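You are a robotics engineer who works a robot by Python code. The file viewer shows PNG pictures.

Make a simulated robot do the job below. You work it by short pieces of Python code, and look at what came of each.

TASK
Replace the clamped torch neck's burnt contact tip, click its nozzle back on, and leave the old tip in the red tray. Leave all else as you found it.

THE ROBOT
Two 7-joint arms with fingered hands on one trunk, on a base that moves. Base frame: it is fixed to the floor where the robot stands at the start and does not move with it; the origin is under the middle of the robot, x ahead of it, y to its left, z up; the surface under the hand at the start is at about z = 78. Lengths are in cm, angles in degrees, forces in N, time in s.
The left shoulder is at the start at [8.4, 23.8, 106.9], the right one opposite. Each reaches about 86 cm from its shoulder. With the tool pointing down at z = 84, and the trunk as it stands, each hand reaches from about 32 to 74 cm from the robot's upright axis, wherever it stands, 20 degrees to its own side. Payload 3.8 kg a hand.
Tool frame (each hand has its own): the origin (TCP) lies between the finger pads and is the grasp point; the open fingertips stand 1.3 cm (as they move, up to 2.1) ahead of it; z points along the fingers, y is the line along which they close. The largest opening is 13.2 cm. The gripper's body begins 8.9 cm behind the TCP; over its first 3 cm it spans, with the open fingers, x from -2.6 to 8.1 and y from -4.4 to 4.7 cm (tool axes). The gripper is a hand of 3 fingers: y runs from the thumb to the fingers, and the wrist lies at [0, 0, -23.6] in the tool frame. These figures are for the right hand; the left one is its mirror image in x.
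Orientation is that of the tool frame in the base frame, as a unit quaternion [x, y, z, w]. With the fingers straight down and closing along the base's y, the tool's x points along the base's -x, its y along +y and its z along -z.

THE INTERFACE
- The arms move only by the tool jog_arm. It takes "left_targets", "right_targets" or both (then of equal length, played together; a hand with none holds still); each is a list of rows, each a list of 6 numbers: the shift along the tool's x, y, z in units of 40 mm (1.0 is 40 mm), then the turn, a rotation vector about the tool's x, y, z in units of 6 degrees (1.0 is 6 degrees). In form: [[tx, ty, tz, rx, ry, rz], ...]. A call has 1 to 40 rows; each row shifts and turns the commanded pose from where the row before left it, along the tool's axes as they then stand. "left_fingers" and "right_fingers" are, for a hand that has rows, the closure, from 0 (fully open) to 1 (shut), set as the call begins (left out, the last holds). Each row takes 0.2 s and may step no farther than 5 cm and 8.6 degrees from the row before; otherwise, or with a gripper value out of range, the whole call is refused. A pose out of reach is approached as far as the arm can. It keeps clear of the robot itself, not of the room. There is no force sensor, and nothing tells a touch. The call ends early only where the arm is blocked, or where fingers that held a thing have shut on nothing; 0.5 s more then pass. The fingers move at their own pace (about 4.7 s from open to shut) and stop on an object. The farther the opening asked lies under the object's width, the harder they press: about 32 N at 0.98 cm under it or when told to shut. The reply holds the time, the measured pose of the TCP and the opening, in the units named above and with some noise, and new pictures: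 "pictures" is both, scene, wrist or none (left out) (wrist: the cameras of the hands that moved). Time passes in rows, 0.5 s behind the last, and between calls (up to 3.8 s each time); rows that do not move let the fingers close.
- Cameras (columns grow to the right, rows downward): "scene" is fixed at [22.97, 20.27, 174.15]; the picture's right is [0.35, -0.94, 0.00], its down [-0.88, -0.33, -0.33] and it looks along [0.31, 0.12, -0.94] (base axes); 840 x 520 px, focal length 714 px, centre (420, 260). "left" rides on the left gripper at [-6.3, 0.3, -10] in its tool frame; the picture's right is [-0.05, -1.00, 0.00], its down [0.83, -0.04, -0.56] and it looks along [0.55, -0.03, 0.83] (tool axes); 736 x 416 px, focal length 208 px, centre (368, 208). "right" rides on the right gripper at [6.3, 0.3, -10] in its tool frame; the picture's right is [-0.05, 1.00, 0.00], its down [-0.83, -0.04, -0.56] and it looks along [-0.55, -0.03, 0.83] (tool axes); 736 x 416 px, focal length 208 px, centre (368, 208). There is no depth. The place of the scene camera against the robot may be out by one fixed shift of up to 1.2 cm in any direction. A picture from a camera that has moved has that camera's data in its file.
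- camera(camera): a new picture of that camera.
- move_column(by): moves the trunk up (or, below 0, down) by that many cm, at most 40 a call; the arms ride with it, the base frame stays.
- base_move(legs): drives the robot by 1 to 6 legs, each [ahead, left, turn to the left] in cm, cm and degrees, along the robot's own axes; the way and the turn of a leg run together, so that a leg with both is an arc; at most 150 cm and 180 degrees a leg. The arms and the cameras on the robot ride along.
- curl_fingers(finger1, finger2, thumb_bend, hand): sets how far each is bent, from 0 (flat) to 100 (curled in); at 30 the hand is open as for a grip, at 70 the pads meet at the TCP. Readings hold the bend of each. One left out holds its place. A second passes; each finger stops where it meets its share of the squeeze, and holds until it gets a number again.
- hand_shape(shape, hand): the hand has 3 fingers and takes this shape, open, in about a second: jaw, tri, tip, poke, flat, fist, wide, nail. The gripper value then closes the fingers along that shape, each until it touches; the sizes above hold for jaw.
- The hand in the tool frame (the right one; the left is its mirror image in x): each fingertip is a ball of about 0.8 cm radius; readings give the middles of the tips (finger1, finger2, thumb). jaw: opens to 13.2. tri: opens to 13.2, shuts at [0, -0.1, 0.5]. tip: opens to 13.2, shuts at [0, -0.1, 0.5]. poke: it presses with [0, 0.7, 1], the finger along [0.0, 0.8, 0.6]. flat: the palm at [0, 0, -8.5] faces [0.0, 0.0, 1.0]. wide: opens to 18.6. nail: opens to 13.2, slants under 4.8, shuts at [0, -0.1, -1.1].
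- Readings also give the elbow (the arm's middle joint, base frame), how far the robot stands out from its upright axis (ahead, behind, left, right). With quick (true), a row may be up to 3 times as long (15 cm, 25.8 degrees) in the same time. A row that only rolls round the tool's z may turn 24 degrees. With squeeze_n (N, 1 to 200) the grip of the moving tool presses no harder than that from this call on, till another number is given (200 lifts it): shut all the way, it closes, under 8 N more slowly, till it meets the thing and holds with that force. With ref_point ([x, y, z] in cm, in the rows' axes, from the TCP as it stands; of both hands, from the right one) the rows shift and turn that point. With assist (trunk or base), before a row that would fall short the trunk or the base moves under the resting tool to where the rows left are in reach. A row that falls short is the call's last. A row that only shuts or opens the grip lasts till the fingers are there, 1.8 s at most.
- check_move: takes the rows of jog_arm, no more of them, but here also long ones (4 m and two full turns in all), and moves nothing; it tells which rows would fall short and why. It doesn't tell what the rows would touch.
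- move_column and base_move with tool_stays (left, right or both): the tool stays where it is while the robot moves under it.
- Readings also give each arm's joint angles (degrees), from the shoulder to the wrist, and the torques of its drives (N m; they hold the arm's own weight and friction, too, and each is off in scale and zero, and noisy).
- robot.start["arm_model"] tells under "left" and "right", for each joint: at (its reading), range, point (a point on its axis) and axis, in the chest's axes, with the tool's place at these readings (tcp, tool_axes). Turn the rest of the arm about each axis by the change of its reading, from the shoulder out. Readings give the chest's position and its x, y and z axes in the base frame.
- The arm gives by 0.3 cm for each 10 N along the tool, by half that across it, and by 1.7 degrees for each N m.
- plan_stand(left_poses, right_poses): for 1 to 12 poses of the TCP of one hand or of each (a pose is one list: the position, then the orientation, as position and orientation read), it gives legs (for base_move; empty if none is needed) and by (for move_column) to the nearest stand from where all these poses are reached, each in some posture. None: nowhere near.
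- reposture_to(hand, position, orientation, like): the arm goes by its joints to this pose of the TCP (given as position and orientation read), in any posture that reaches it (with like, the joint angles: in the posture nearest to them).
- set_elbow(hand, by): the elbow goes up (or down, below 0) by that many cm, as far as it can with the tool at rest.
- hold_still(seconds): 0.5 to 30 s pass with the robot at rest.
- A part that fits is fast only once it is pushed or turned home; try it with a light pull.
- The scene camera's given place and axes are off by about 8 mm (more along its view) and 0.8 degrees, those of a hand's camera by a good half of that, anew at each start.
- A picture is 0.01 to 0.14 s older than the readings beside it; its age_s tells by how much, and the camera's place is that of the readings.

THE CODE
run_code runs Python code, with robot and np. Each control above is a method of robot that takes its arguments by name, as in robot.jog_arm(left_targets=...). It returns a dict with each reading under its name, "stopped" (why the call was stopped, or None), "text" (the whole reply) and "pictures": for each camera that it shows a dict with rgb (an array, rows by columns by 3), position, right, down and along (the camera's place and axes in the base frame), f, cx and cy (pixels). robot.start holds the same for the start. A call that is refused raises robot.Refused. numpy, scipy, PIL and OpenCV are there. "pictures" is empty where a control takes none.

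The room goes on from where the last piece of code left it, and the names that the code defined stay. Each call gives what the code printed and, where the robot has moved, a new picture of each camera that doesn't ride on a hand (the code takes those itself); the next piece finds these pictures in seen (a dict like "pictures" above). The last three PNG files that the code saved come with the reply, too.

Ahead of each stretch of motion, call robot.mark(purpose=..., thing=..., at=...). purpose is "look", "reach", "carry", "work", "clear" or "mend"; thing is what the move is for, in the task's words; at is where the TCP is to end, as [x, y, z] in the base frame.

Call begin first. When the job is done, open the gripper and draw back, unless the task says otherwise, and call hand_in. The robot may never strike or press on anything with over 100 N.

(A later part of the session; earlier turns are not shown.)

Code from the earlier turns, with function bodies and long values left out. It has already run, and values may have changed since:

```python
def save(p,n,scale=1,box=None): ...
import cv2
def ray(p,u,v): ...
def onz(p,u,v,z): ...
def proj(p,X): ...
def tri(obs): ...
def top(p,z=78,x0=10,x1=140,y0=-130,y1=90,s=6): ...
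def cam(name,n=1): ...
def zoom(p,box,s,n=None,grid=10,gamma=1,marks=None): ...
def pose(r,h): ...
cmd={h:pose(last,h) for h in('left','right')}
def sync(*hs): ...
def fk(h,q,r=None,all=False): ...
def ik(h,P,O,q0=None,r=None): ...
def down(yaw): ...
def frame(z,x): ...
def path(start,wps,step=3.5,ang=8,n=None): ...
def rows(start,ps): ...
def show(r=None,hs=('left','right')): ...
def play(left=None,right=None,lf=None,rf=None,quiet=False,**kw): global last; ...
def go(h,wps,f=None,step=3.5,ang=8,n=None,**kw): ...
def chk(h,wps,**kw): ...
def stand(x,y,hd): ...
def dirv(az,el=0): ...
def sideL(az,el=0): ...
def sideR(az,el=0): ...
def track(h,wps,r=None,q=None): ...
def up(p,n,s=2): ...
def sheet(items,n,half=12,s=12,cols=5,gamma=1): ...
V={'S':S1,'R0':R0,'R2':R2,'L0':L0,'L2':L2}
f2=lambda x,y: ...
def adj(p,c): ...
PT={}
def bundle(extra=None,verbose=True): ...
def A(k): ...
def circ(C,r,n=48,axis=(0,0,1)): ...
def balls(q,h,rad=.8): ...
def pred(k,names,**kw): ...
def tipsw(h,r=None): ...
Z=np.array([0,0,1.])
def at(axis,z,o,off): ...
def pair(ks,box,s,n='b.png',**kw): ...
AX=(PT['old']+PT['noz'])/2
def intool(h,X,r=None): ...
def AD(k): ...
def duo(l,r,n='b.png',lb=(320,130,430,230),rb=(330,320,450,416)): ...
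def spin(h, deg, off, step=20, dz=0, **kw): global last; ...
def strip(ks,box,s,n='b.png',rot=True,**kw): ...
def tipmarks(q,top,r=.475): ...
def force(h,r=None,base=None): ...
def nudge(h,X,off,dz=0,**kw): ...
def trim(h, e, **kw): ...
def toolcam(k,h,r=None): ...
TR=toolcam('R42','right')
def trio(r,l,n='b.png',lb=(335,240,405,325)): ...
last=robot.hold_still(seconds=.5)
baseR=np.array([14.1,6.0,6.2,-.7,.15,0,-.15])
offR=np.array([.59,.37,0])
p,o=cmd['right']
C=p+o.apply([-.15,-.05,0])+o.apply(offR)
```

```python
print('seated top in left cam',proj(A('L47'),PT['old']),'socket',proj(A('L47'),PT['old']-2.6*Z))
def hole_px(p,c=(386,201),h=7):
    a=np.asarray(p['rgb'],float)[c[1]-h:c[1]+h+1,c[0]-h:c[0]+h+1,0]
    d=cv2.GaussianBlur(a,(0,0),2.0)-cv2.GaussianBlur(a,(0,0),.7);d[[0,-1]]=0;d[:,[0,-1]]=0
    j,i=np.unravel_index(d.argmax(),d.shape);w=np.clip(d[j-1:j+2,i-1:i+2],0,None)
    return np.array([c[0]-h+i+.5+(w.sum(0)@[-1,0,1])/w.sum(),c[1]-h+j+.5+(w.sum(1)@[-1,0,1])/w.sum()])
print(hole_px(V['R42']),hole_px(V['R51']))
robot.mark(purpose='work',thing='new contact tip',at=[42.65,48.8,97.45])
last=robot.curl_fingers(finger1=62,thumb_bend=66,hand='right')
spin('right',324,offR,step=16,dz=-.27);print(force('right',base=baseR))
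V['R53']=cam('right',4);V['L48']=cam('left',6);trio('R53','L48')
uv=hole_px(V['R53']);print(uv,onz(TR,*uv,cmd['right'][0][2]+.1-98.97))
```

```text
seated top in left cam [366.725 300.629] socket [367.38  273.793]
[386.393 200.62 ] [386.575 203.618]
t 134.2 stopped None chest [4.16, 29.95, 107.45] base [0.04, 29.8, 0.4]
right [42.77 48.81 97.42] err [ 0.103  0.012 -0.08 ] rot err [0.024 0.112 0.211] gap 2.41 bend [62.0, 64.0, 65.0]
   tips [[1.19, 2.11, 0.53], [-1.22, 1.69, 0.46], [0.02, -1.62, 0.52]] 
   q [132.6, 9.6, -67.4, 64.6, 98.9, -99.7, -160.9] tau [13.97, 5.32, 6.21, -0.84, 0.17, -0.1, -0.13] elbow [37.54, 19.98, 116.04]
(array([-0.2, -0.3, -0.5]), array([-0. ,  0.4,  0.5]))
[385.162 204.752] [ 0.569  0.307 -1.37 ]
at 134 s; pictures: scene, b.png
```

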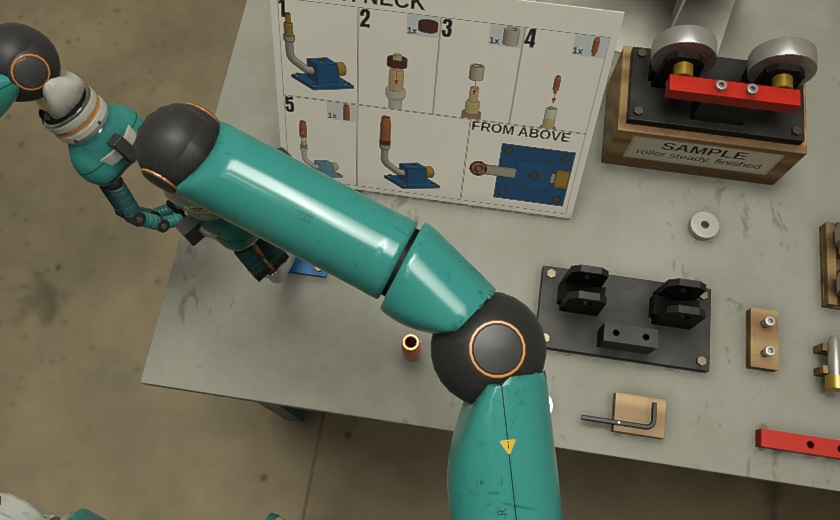

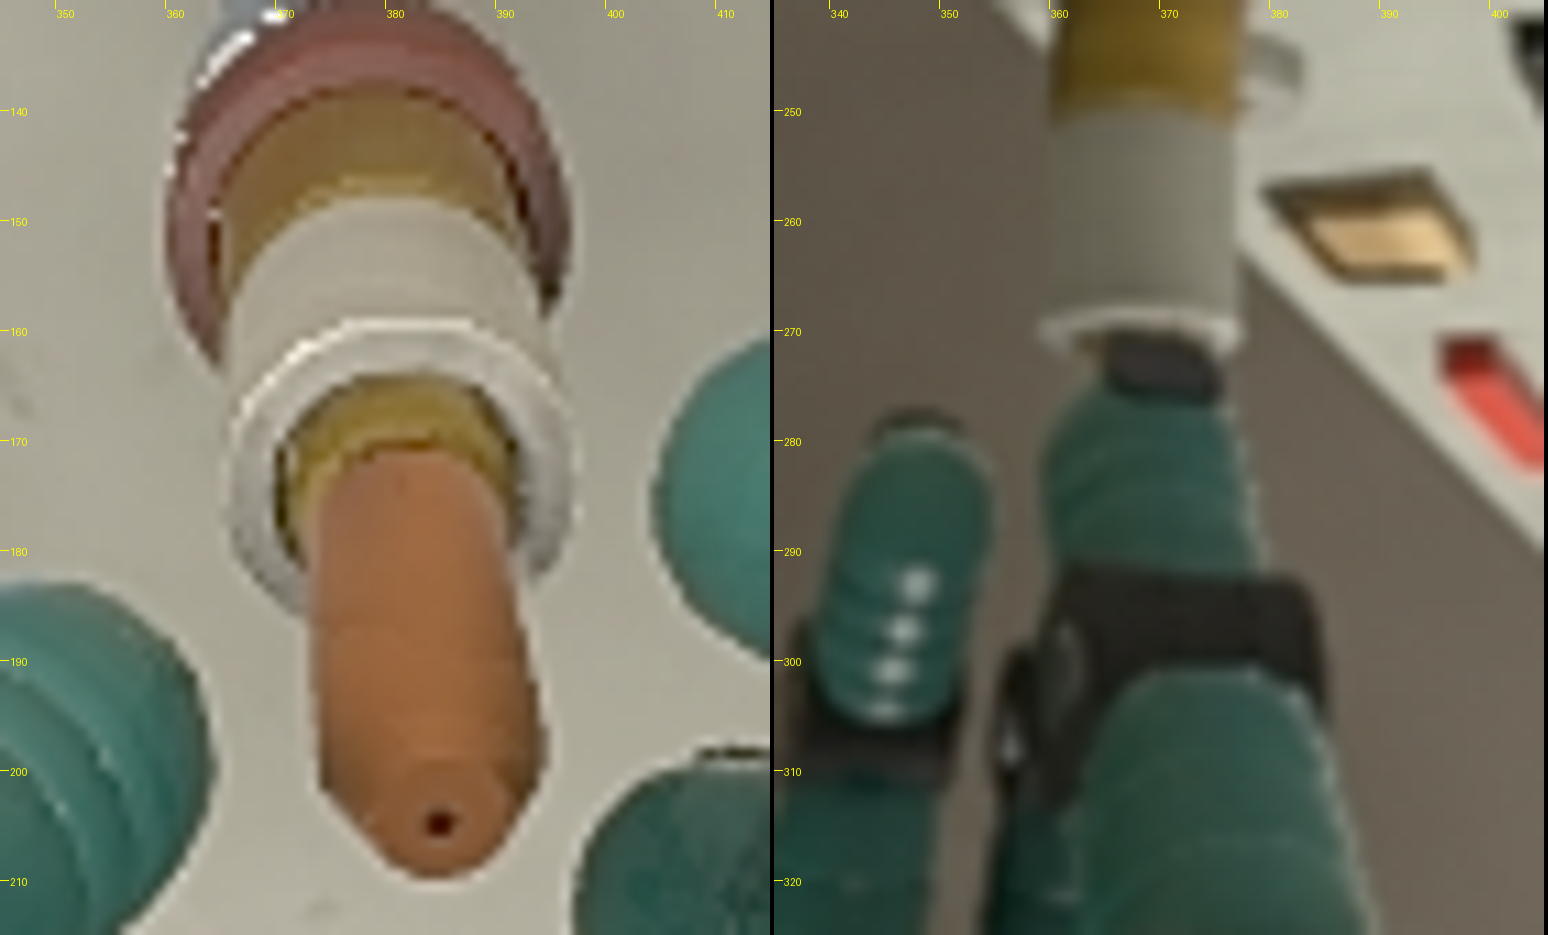

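```python
toph=98.97;turned=324
def check_trim():
    p=cam('right',3);zt=cmd['right'][0][2]+.05-toph
    ex=proj(TR,[offR[0],offR[1],zt]);uv=hole_px(p,(int(ex[0]),int(ex[1])),5);X=onz(TR,*uv,zt);print('tip in tool',X,uv)
    e=np.array([X[0]-.61,X[1]-.36,0])
    assert np.abs(e).max()<.3
    if abs(e[0])>.09 or abs(e[1])>.15: trim('right',e*.7);print('trim',e*.7)
def stroke(deg=324):
    global last,toph,turned
    last=robot.curl_fingers(finger1=88,thumb_bend=75,hand='right');print('gap',last['right_finger_gap'],force('right',base=baseR));assert last['right_finger_gap']>.35
    spin('right',-deg,offR,step=16,dz=-.15*deg/324);print(force('right',base=baseR));toph-=deg/360*.125;turned+=deg
    assert last['right_finger_gap']>.35 and not last['stopped']
def back():
    global last
    last=robot.curl_fingers(finger1=62,thumb_bend=66,hand='right');spin('right',324,offR,step=16,dz=.15);check_trim()
stroke();V['L49']=cam('left',6);back();stroke();V['L50']=cam('left',6);V['R54']=cam('right',4)
trio('R54','L50');strip(['L46','L49','L50'],(350,255,385,312),14,'a.png',rot=False)
```

```text
gap 0.62 (array([ 0.3, -0.6,  4. ]), array([ 0.5,  0.4, -4. ]))
t 140.4 stopped None chest [4.17, 29.98, 107.44] base [0.04, 29.8, 0.4]
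right [42.48 48.5  97.39] err [0.078 0.04  0.04 ] rot err [ 0.09   0.24  -0.294] gap 0.61 bend [69.0, 64.0, 72.0]
   tips [[1.24, 1.2, 0.16], [-1.22, 1.69, 0.46], [0.01, -0.66, 0.21]] 
   q [148.8, 13.2, -94.4, 66.5, 126.0, -81.9, 157.2] tau [14.53, 7.57, 5.44, -3.42, 0.26, -0.46, -0.12] elbow [34.46, 19.7, 123.28]
(array([-0.4, -1.9,  3. ]), array([-0.8,  1.8, -3. ]))
t 146.5 stopped None chest [4.18, 30.06, 107.45] base [0.04, 29.8, 0.4]
right [42.77 48.81 97.58] err [0.103 0.012 0.08 ] rot err [ 0.112 -0.024 -0.125] gap 2.42 bend [62.0, 64.0, 66.0]
   tips [[1.15, 2.07, 0.47], [-1.22, 1.69, 0.46], [-0.04, -1.6, 0.39]] 
   q [132.1, 9.5, -66.9, 64.7, 98.2, -99.9, -160.7] tau [14.45, 4.77, 6.03, -0.99, 0.16, -0.05, -0.12] elbow [37.42, 19.58, 115.59]
tip in tool [ 0.561  0.315 -1.308] [385.24  204.155]
gap 0.57 (array([-1. , -1.1,  0.6]), array([-0.4,  1.4, -0.6]))
t 152.1 stopped None chest [4.17, 29.88, 107.33] base [0.04, 29.79, 0.4]
right [42.61 48.62 97.41] err [0.208 0.16  0.06 ] rot err [ 0.468 -0.066 -0.066] gap 0.56 bend [69.0, 64.0, 71.0]
   tips [[1.2, 1.14, 0.3], [-1.22, 1.69, 0.46], [-0.03, -0.62, 0.2]] 
   q [148.3, 13.3, -93.5, 66.6, 124.8, -82.1, 157.5] tau [13.71, 7.49, 4.82, -2.89, 0.31, -0.54, -0.12] elbow [34.62, 19.68, 123.37]
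(array([-0.6, -2.3,  1.2]), array([-1.1,  2.1, -1.2]))
at 152 s; pictures: scene, b.png, a.png
```

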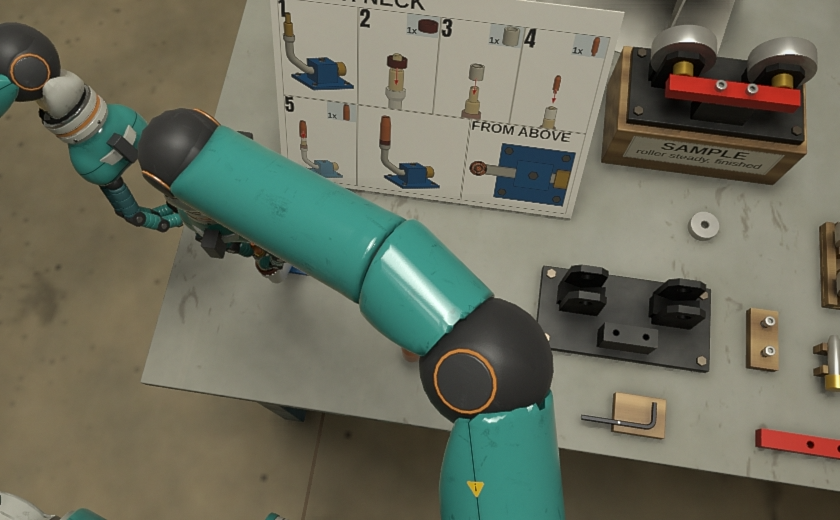

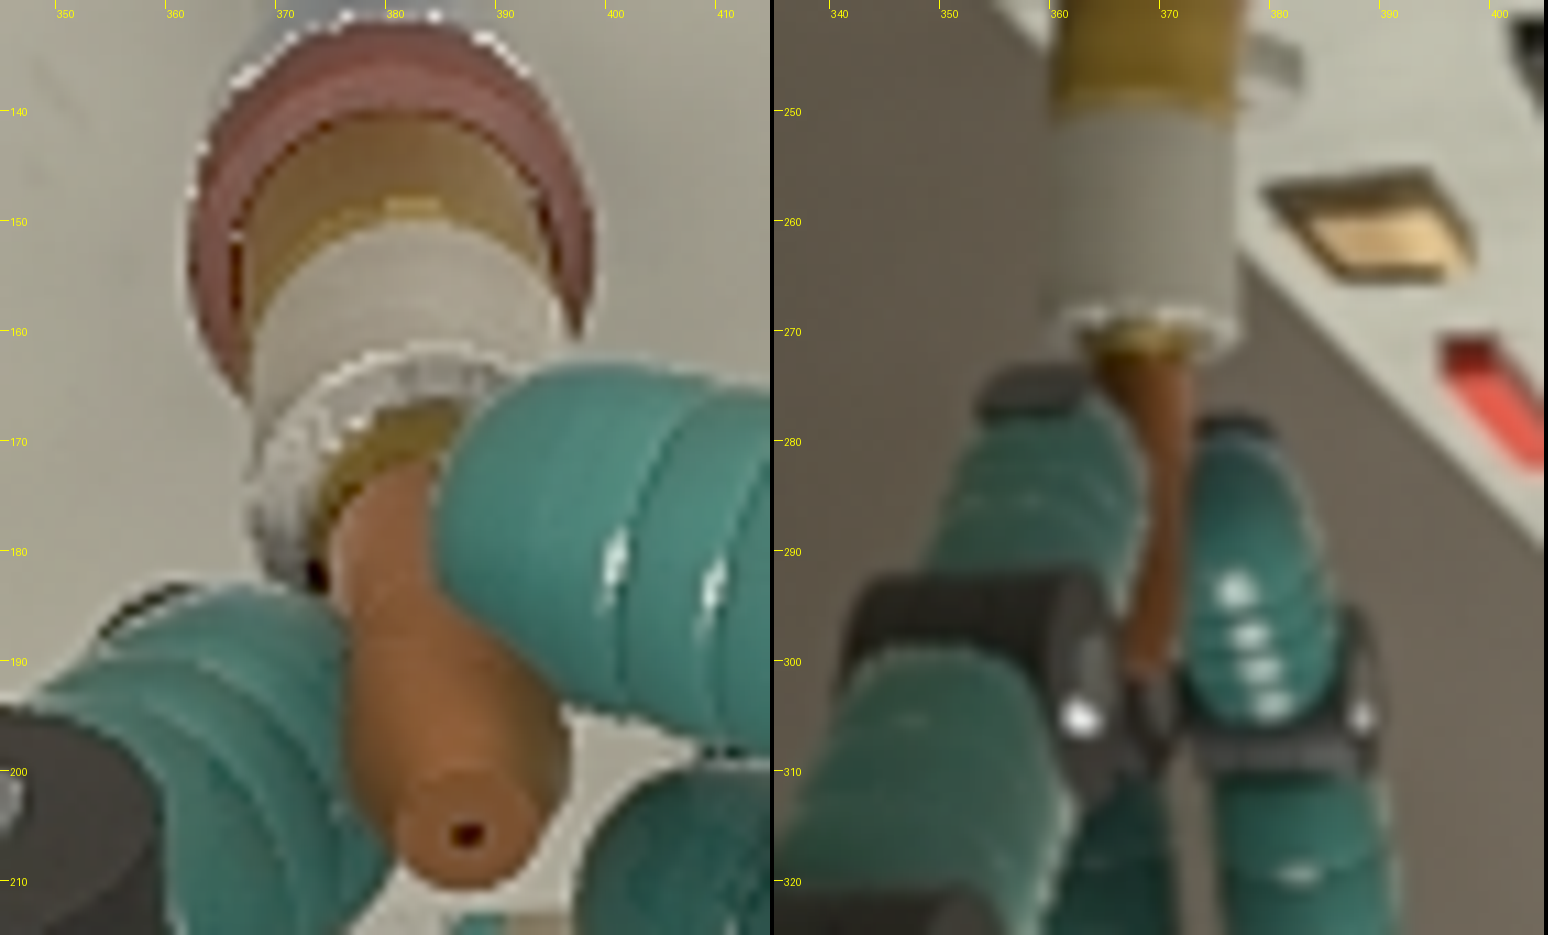

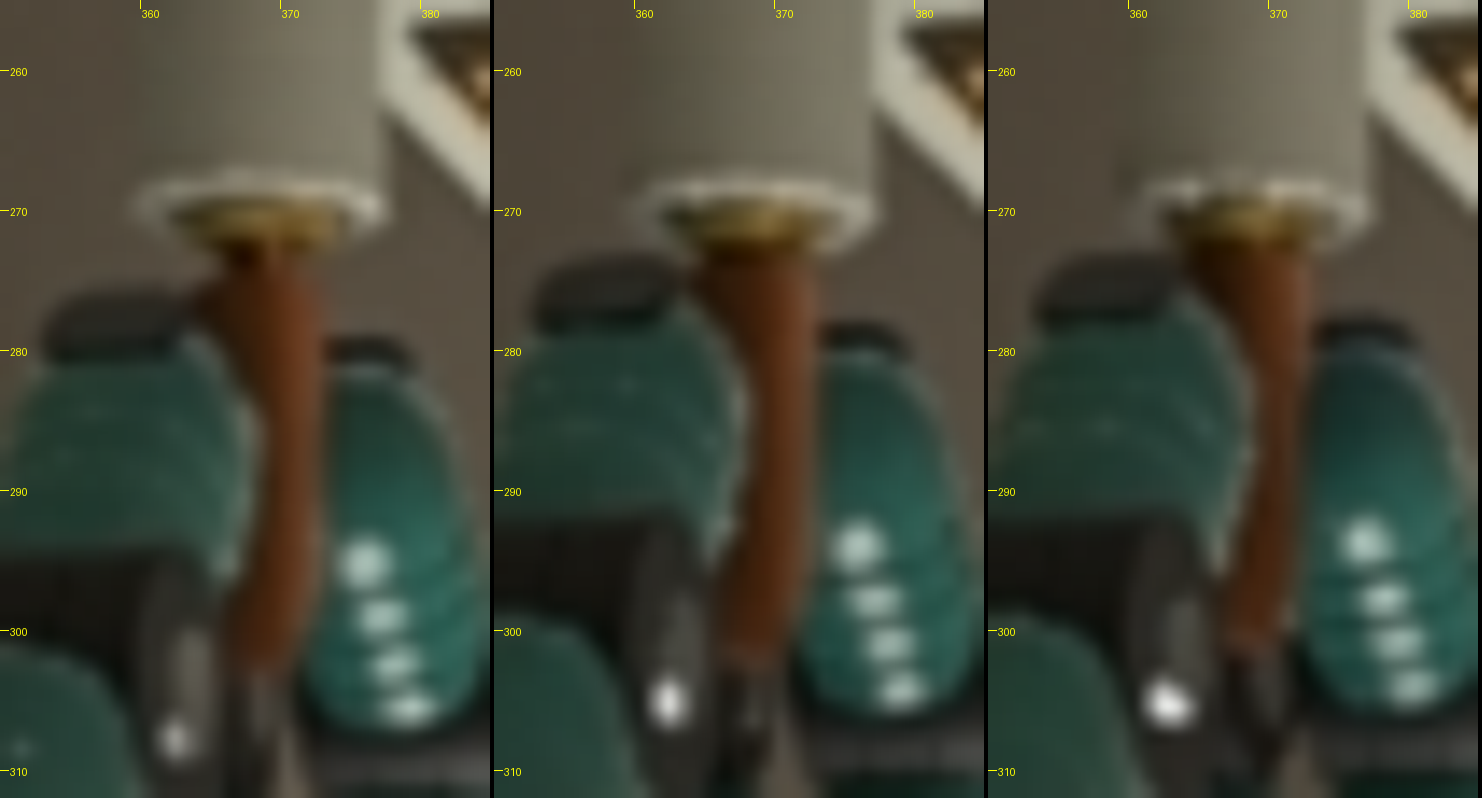

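```python
def check_trim():
    p=cam('right',3);zt=cmd['right'][0][2]+.05-toph
    ex=proj(TR,[offR[0],offR[1],zt]);uv=hole_px(p,(int(ex[0]),int(ex[1])),5);X=onz(TR,*uv,zt);print('tip in tool',X,uv)
    e=np.array([X[0]-.63,X[1]-.37,0]);assert np.abs(e).max()<.3
    if abs(e[0])>.07 or abs(e[1])>.15: trim('right',e*.7);print('trim',e*.7)
def back():
    global last
    last=robot.curl_fingers(finger1=62,thumb_bend=66,hand='right')
    go('right',[at(C,97.5,down(-160),offR)],n=[1],quiet=True)
    spin('right',316,offR,step=15);check_trim()
offR=np.array([.63,.40,0]);C=C+[-.02,.04,0]
_spin=spin
def spin(h,deg,off,step=20,dz=0,**kw): _spin(h,deg,off,min(step,np.degrees(.196/np.linalg.norm(off))),dz,**kw)
back();stroke();V['L51']=cam('left',6);V['R55']=cam('right',4);back();V['R56']=cam('right',4)
strip(['R55','R56'],(345,130,415,215),10,'b.png',rot=False);strip(['L46','L49','L50','L51'],(350,255,385,312),12,'a.png',rot=False)
```

```text
t 158.8 stopped None chest [4.07, 29.93, 107.33] base [0.04, 29.8, 0.4]
right [42.75 48.92 97.26] err [ 0.127  0.038 -0.24 ] rot err [ 0.024  0.112 -0.013] gap 2.38 bend [62.0, 64.0, 65.0]
   tips [[1.08, 2.11, 0.52], [-1.22, 1.69, 0.46], [0.02, -1.55, 0.32]] 
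   q [132.8, 9.5, -67.8, 64.4, 99.2, -99.4, -160.8] tau [14.53, 4.83, 6.44, -1.41, 0.08, -0.11, -0.17] elbow [37.2, 19.75, 115.74]
tip in tool [ 0.567  0.375 -1.195] [386.354 202.667]
gap 0.52 (array([-2.2, -4.8,  2.6]), array([-0. ,  5.3, -2.6]))
t 164.7 stopped None chest [4.18, 29.96, 107.44] base [0.04, 29.8, 0.4]
right [42.38 48.79 97.12] err [ 0.044  0.269 -0.23 ] rot err [ 0.252 -0.204 -0.066] gap 0.5 bend [67.0, 64.0, 74.0]
   tips [[1.21, 1.52, 0.31], [-1.22, 1.69, 0.46], [0.0, -0.15, 0.1]] 
   q [147.9, 13.0, -93.1, 66.7, 124.2, -82.0, 157.9] tau [13.19, 8.63, 4.19, -2.42, 0.18, -1.49, -0.03] elbow [34.84, 19.79, 123.11]
(array([-0.8, -6.4,  1.6]), array([-2.1,  6.1, -1.6]))
t 171.3 stopped None chest [4.07, 29.89, 107.24] base [0.04, 29.8, 0.4]
right [42.7  48.81 97.28] err [ 0.077 -0.072 -0.22 ] rot err [ 0.024  0.112 -0.238] gap 2.44 bend [62.0, 64.0, 66.0]
   tips [[1.16, 2.17, 0.54], [-1.22, 1.69, 0.46], [-0.01, -1.61, 0.39]] 
   q [132.6, 9.5, -67.5, 64.5, 98.8, -99.5, -160.6] tau [14.05, 5.3, 6.34, -0.64, 0.1, -0.1, -0.09] elbow [37.35, 19.87, 115.63]
tip in tool [ 0.521  0.405 -1.083] [386.829 202.157]
trim [-0.076  0.025  0.   ]
at 172 s; pictures: scene, b.png, a.png
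```

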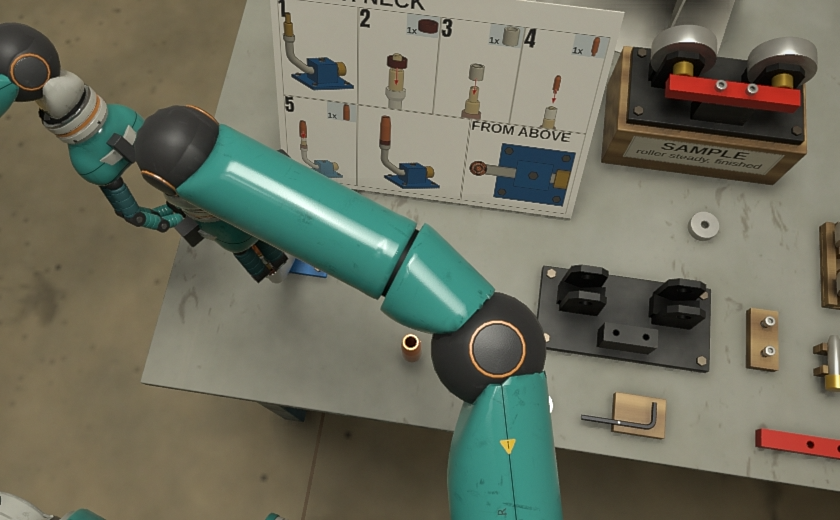

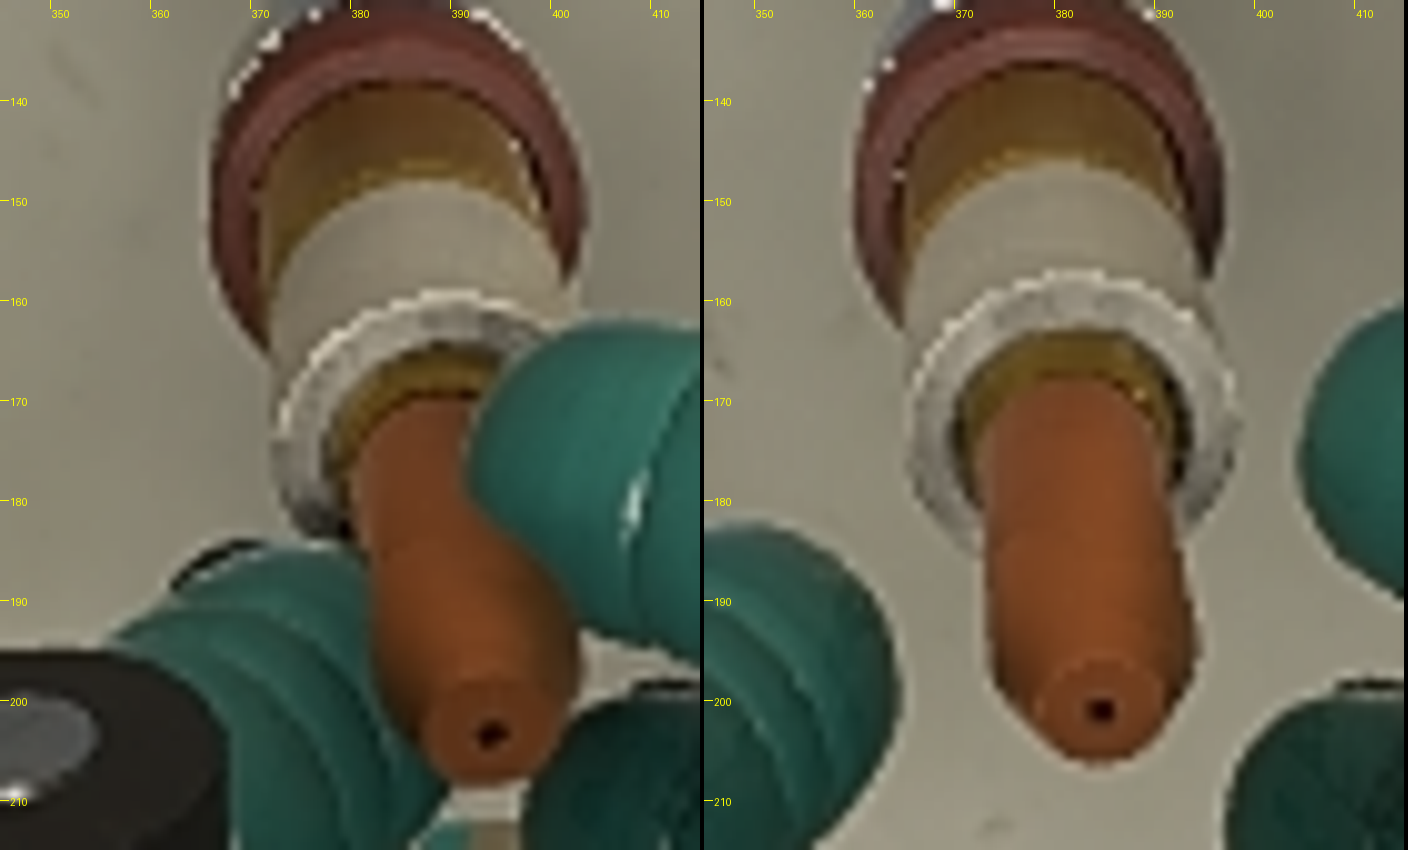

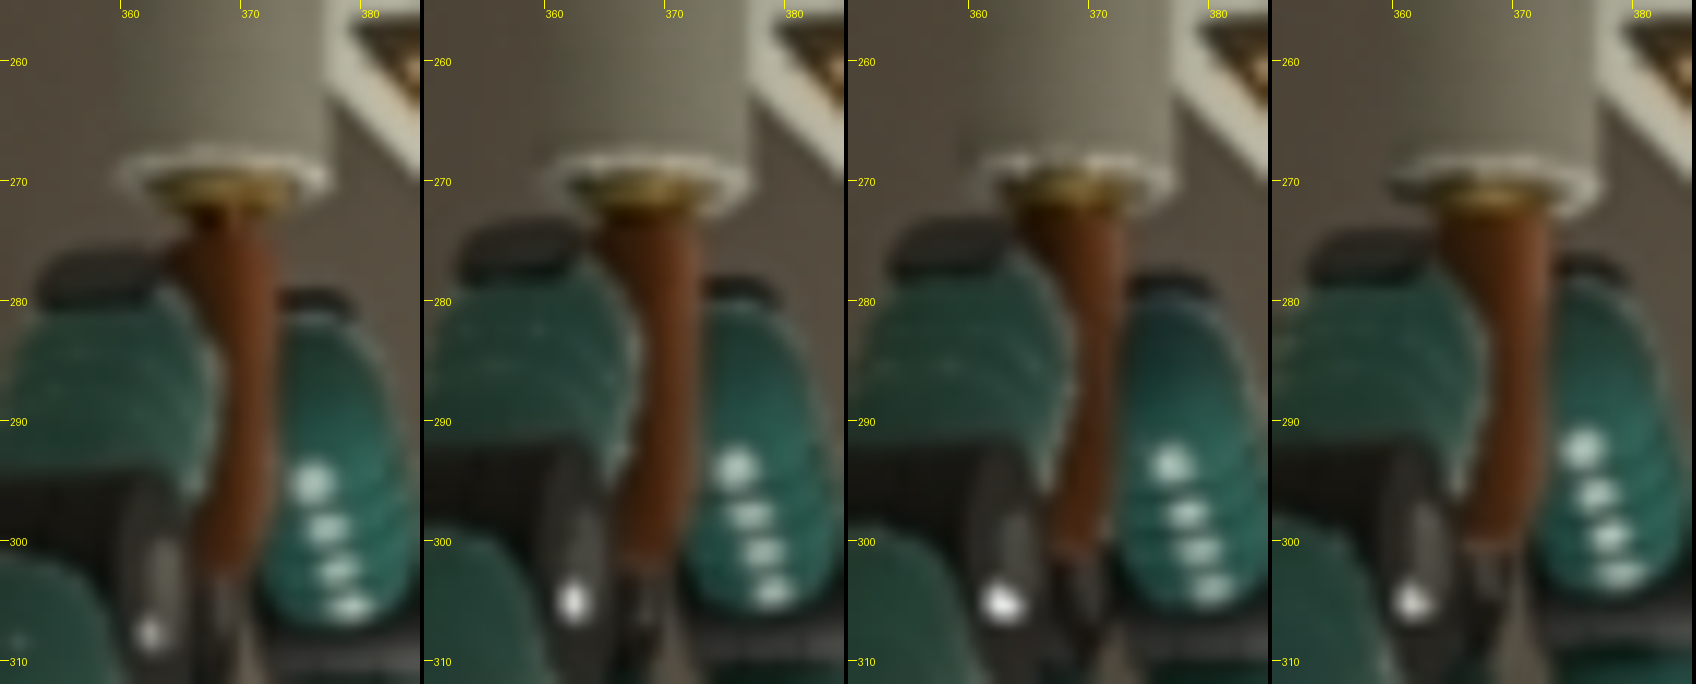

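```python
last=robot.curl_fingers(finger1=88,thumb_bend=75,hand='right');show(last,['right']);print(force('right',base=baseR))
V['R57']=cam('right',3);uv=hole_px(V['R57'],(388,202),8);print(onz(TR,*uv,-1.15))
if last['right_finger_gap']>.35:
    spin('right',-165,offR,step=15,dz=-.1);print(force('right',base=baseR))
V['R58']=cam('right',3);uv=hole_px(V['R58'],(388,202),8);print(onz(TR,*uv,-1.15));V['L52']=cam('left',6);trio('R58','L52')
```

```text
t 173.5 stopped None chest [4.08, 29.9, 107.23] base [0.04, 29.8, 0.4]
right [42.7  48.82 97.19] err [ 0.077 -0.062 -0.31 ] rot err [ 0.16   0.2   -0.486] gap 0.58 bend [69.0, 64.0, 71.0]
   tips [[1.22, 1.17, 0.31], [-1.22, 1.69, 0.46], [-0.01, -0.63, 0.21]] 
   q [132.5, 9.6, -67.4, 65.0, 98.8, -99.5, -159.9] tau [16.23, 6.08, 7.94, -1.5, -0.04, -0.08, -0.21] elbow [37.6, 20.0, 115.43]
(array([ 0.6, -0.3,  5.1]), array([ 0.7, -0. , -5.1]))
[ 0.283  0.154 -1.15 ]
t 176.1 stopped None chest [4.22, 29.91, 107.2] base [0.04, 29.8, 0.4]
right [43.75 47.83 97.26] err [ 0.155  0.063 -0.14 ] rot err [ 0.21  -0.246 -0.518] gap 0.55 bend [69.0, 64.0, 72.0]
   tips [[1.22, 1.17, 0.31], [-1.22, 1.69, 0.46], [-0.02, -0.51, 0.22]] 
   q [136.9, 13.2, -76.3, 66.0, 106.8, -93.4, 2.8] tau [15.66, 5.76, 7.19, -1.49, 1.04, -0.71, -0.17] elbow [37.41, 18.59, 118.2]
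(array([-4. , -2.5,  4.2]), array([ 3.5, -3.2, -4.3]))
[ 0.241  0.671 -1.15 ]
at 176 s; pictures: scene, b.png
```

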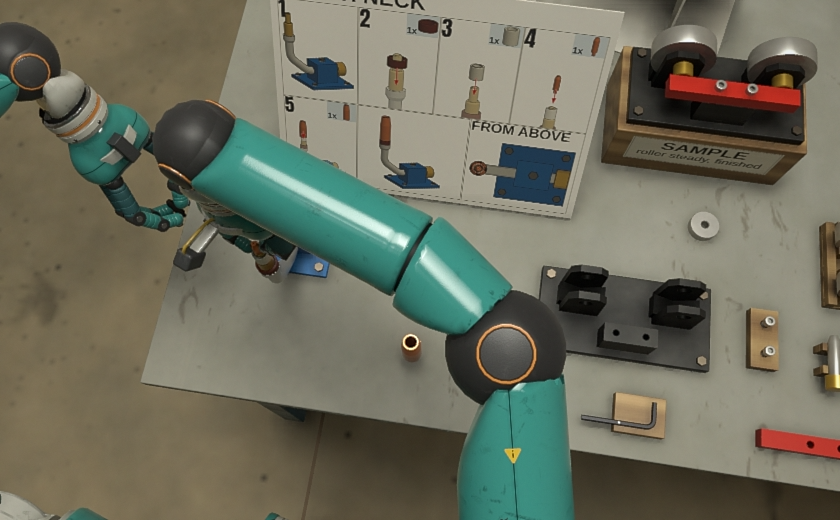

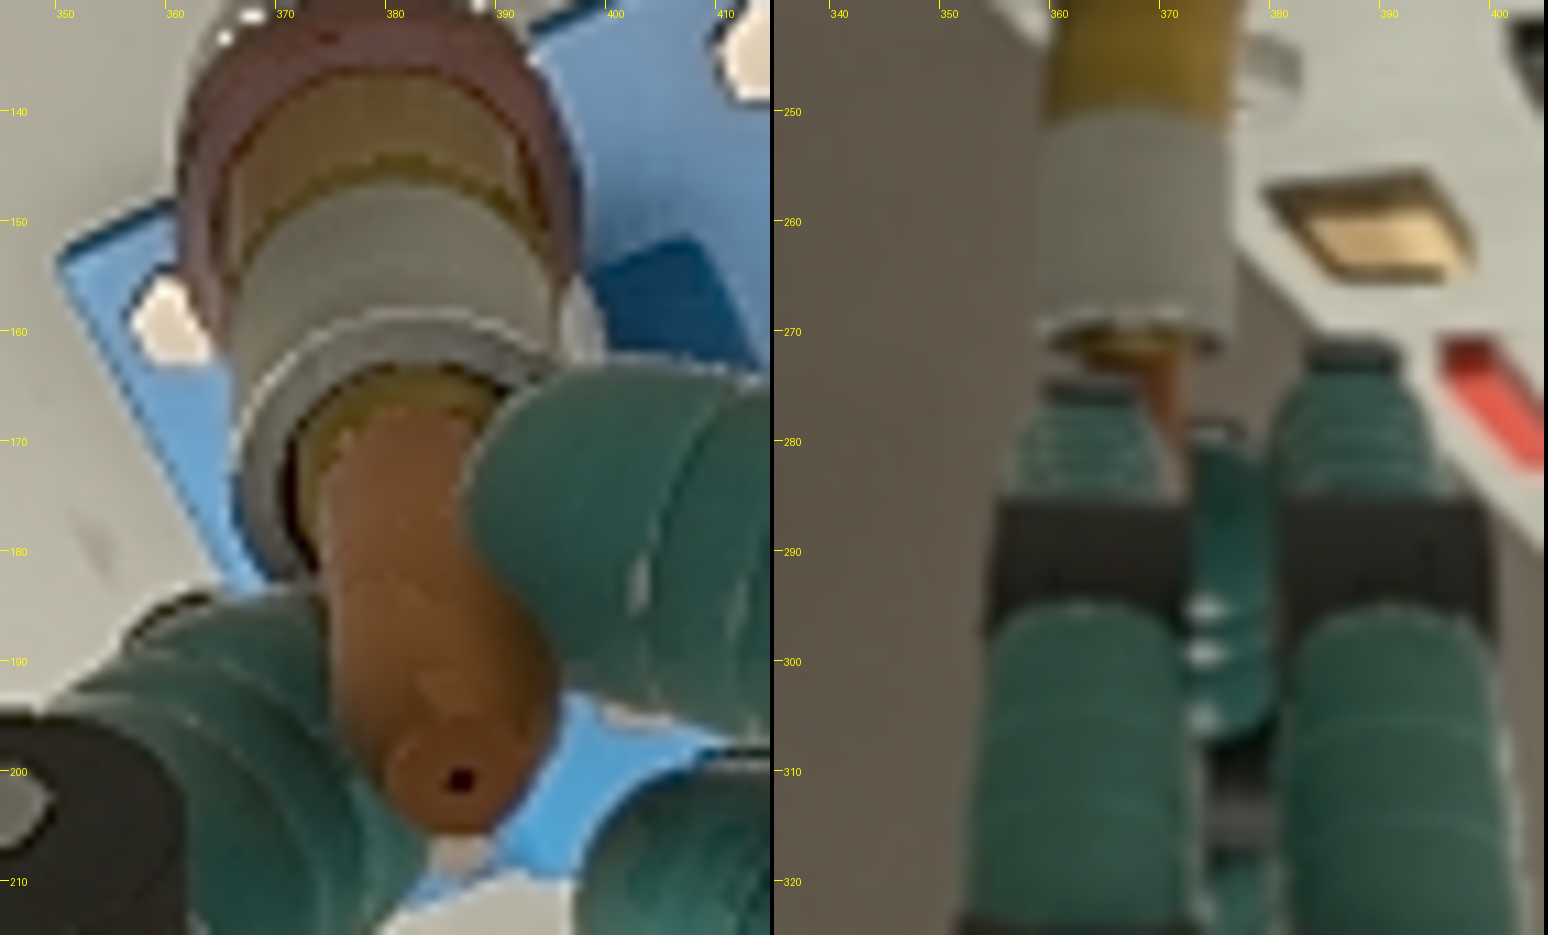

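```python
cmd['right']=(cmd['right'][0]-[.13,.08,0],cmd['right'][1]);yaw=-9.;zz=97.3
def tq():
    F=force('right',base=baseR)[1];t=last['right_joint torques'][6]+.15
    return round(t-(offR[0]*F[1]-offR[1]*F[0])/100,3)
for k in range(3):
    go('right',[at(C,zz,down(y),offR) for y in np.linspace(yaw,yaw-40,6)[1:]],n=[1]*5,quiet=True);yaw-=40
    V['R6%d'%k]=cam('right',3);print(yaw,'gap',last['right_finger_gap'],last['right_bend'],force('right',base=baseR),'torque',tq(),last['right_joint angles'][6])
    if last['right_finger_gap']<.35 or tq()>.1: break
V['L53']=cam('left',6);strip(['R6%d'%i for i in range(k+1)],(350,145,415,215),9,'b.png',rot=False);strip(['L51','L53'],(350,255,385,312),12,'a.png',rot=False)
```

```text
-49.0 gap 0.45 [69.0, 64.0, 72.0] (array([-4. ,  1.4,  3.6]), array([ 3.6, -2.1, -3.6])) torque 0.098 42.8
-89.0 gap 0.26 [70.0, 64.0, 74.0] (array([-4.5,  8.3,  3.2]), array([ 8.4, -4.5, -3.2])) torque 0.092 82.4
at 179 s; pictures: scene, b.png, a.png
```

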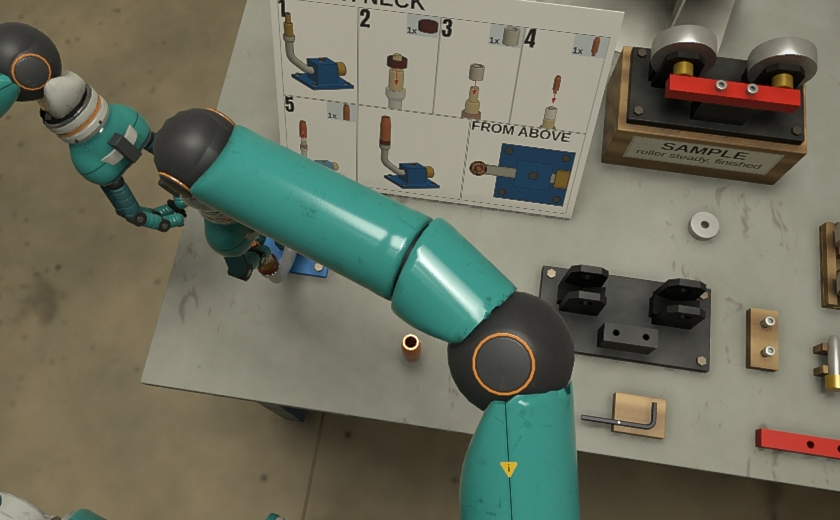

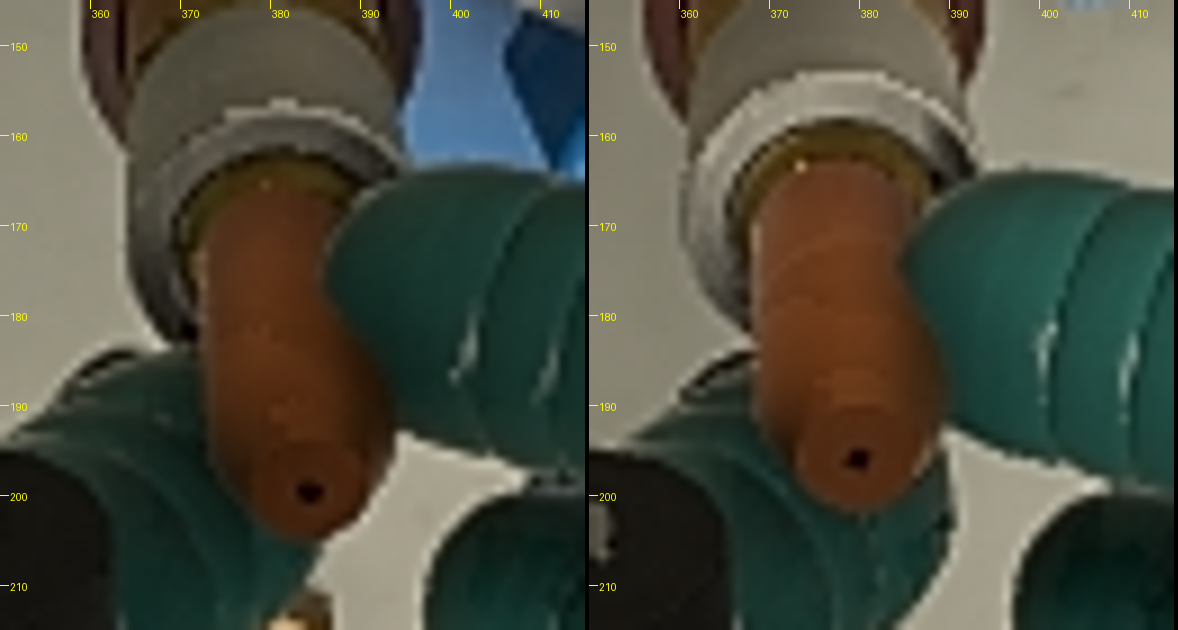

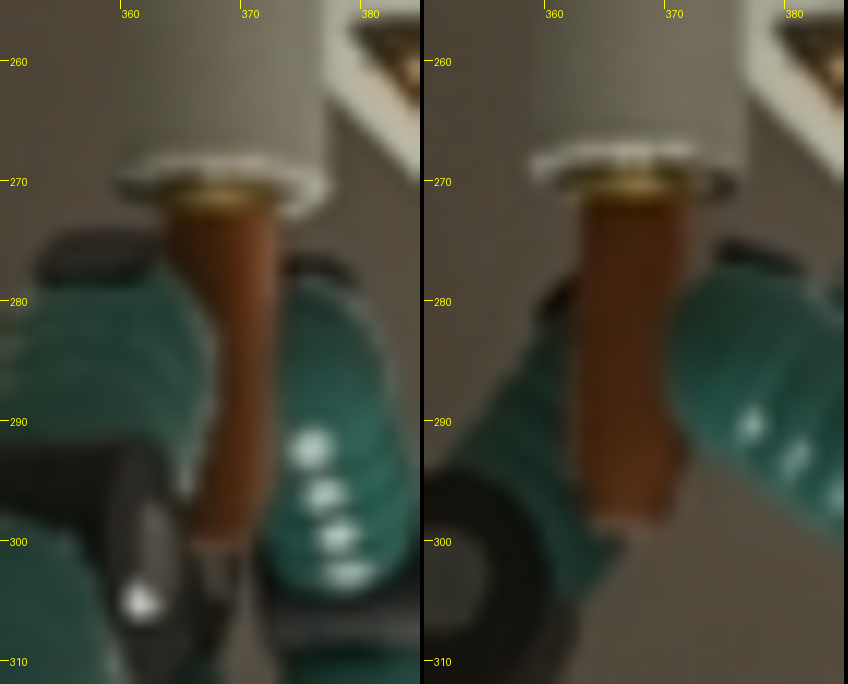

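```python
last=robot.curl_fingers(finger1=64,thumb_bend=68,hand='right');show(last,['right']);print(force('right',base=baseR))
V['R63']=cam('right',4);V['L54']=cam('left',8);trio('R63','L54')
uv=hole_px(V['R63'],(386,201),5);print(uv,onz(TR,*uv,-1.2))
q=A('L54');d=np.array([368.7,271.9])-proj(q,PT['old']-2.6*Z)
zoom(V['L54'],(350,220,390,310),12,'a.png',marks=np.vstack([tipmarks(q,PT['old']),proj(q,circ(PT['old']-2.75*Z,.92)),proj(q,circ(PT['old']-6.7*Z,1.3))])+d)
```

```text
t 180.6 stopped None chest [4.09, 29.89, 107.51] base [0.04, 29.8, 0.4]
right [42.83 47.74 97.02] err [ 0.183  0.116 -0.28 ] rot err [ 0.242  0.083 -0.19 ] gap 1.81 bend [64.0, 64.0, 68.0]
   tips [[1.26, 1.78, 0.47], [-1.22, 1.69, 0.46], [-0.01, -1.36, 0.37]] 
   q [141.4, 14.6, -83.7, 68.4, 114.5, -87.9, 82.2] tau [14.1, 6.16, 6.06, -2.46, 0.13, 0.03, -0.07] elbow [36.62, 18.41, 120.36]
(array([0.3, 0.1, 0.5]), array([ 0.1,  0.3, -0.5]))
[386.348 203.62 ] [ 0.517  0.374 -1.2  ]
at 181 s; pictures: scene, b.png, a.png
```

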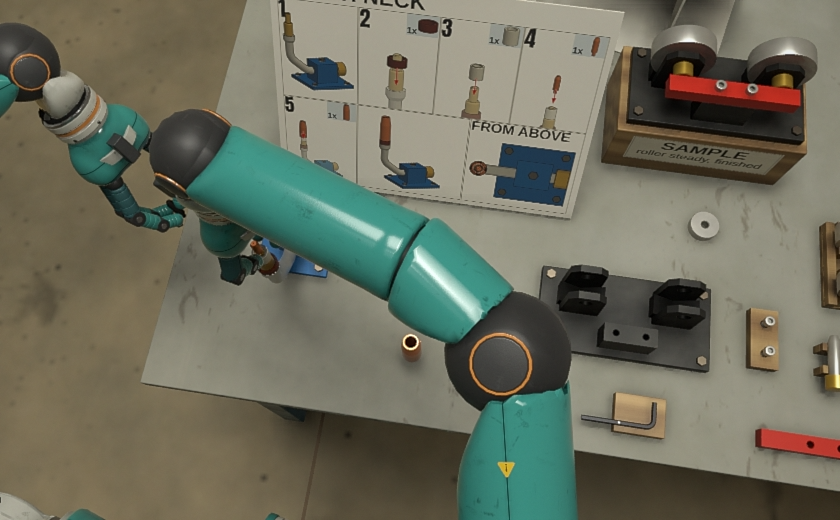

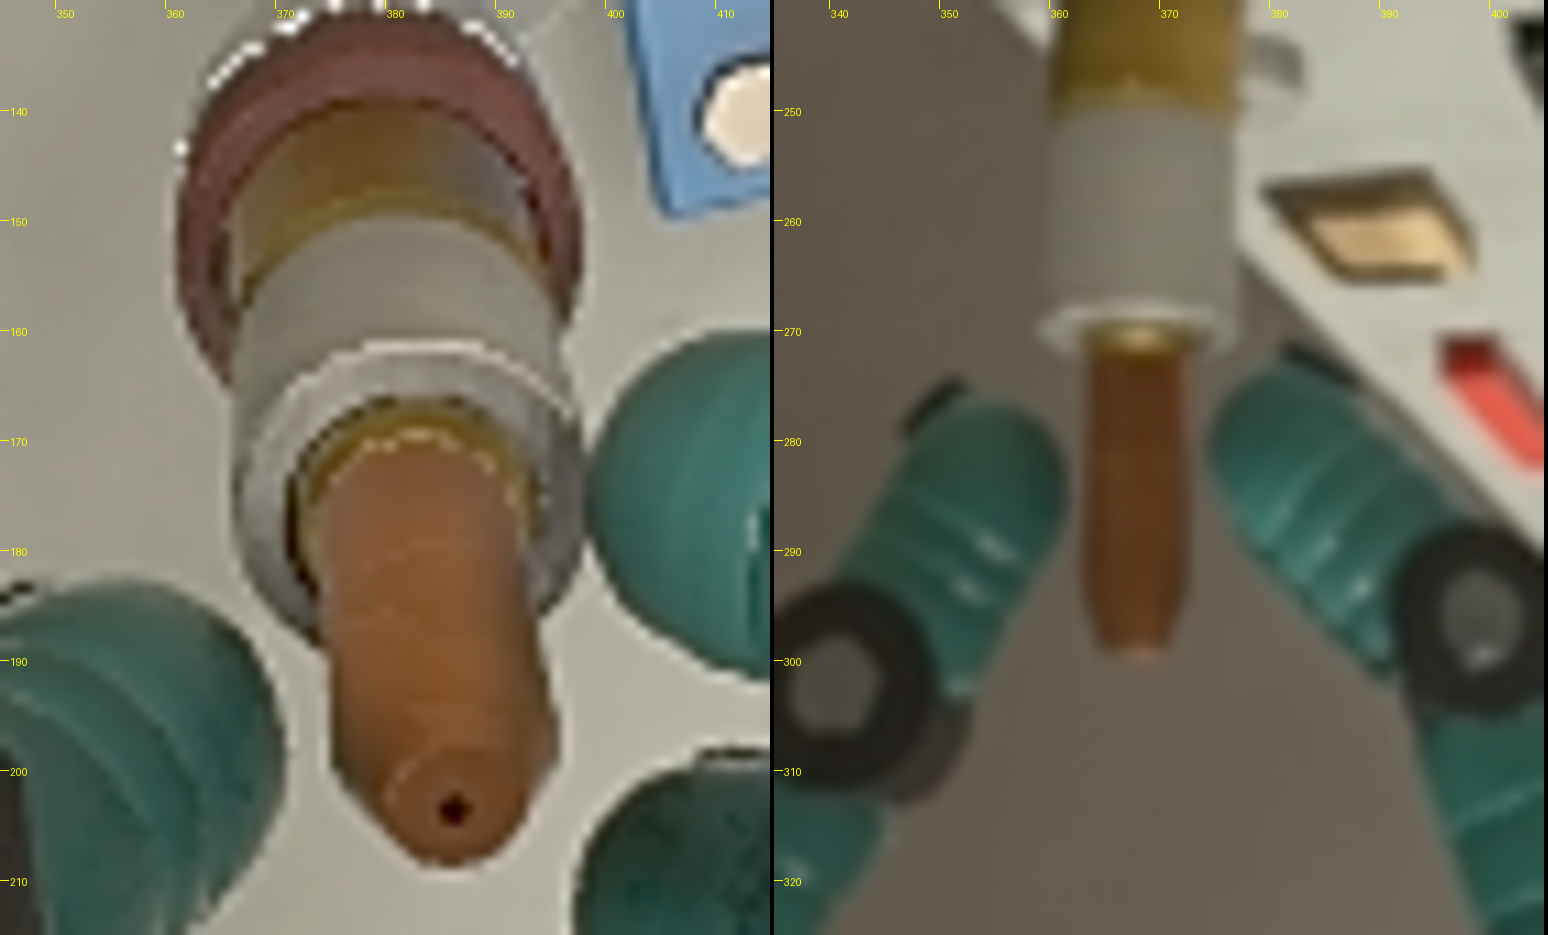

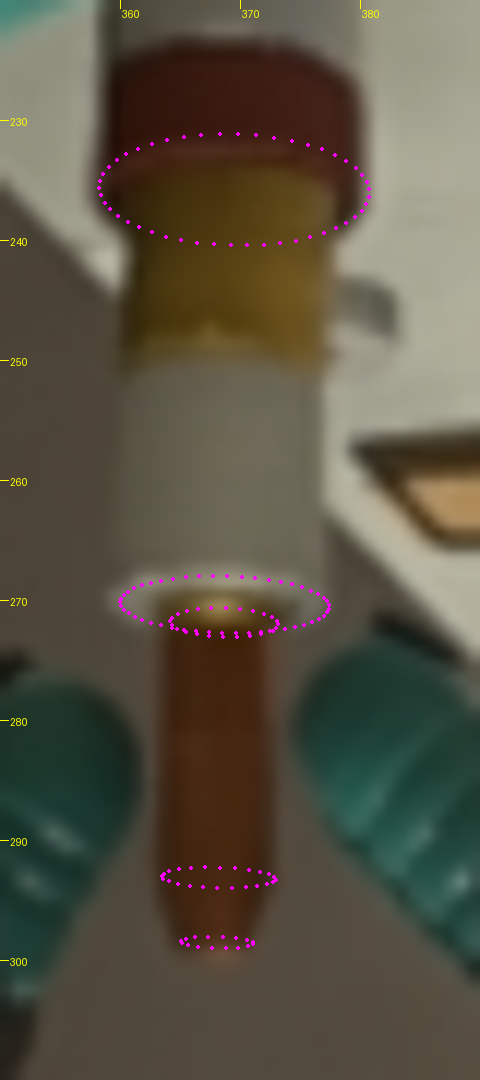

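```python
robot.mark(purpose='work',thing='new contact tip',at=list(cmd['right'][0]))
last=robot.curl_fingers(finger1=88,thumb_bend=75.5,hand='right');print(last['right_finger_gap'],last['right_fingertips'],force('right',base=baseR),tq())
V['R64']=cam('right',3)
offR=np.array([.57,.4,0]);p,o=cmd['right'];C2=p+o.apply(offR)
for k in range(2):
    go('right',[at(C2,p[2]-.06,down(y),offR) for y in np.linspace(yaw,yaw-20,4)[1:]],n=[1]*3,quiet=True);yaw-=20
    V['R6%d'%(5+k)]=cam('right',3);print(yaw,'gap',last['right_finger_gap'],last['right_bend'],force('right',base=baseR),'torque',tq(),last['right_joint angles'][6])
    if last['right_finger_gap']<.35: break
V['L55']=cam('left',6);strip(['R64']+['R6%d'%(5+i) for i in range(k+1)],(350,145,415,215),9,'b.png',rot=False);strip(['L54','L55'],(350,255,385,312),12,'a.png',rot=False)
```

```text
0.6 [[1.08, 1.06, 0.22], [-1.22, 1.69, 0.46], [0.0, -0.67, 0.2]] (array([-1. , -0.6,  1.7]), array([-0.6, -1. , -1.7])) 0.004
-109.0 gap 0.55 [69.0, 64.0, 70.0] (array([0.2, 0.3, 1.7]), array([ 0.3,  0.1, -1.7])) torque 0.121 102.0
-129.0 gap 0.52 [69.0, 64.0, 70.0] (array([-0.2,  0.7,  3. ]), array([ 0.4, -0.5, -3. ])) torque 0.184 121.0
at 184 s; pictures: scene, b.png, a.png
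```

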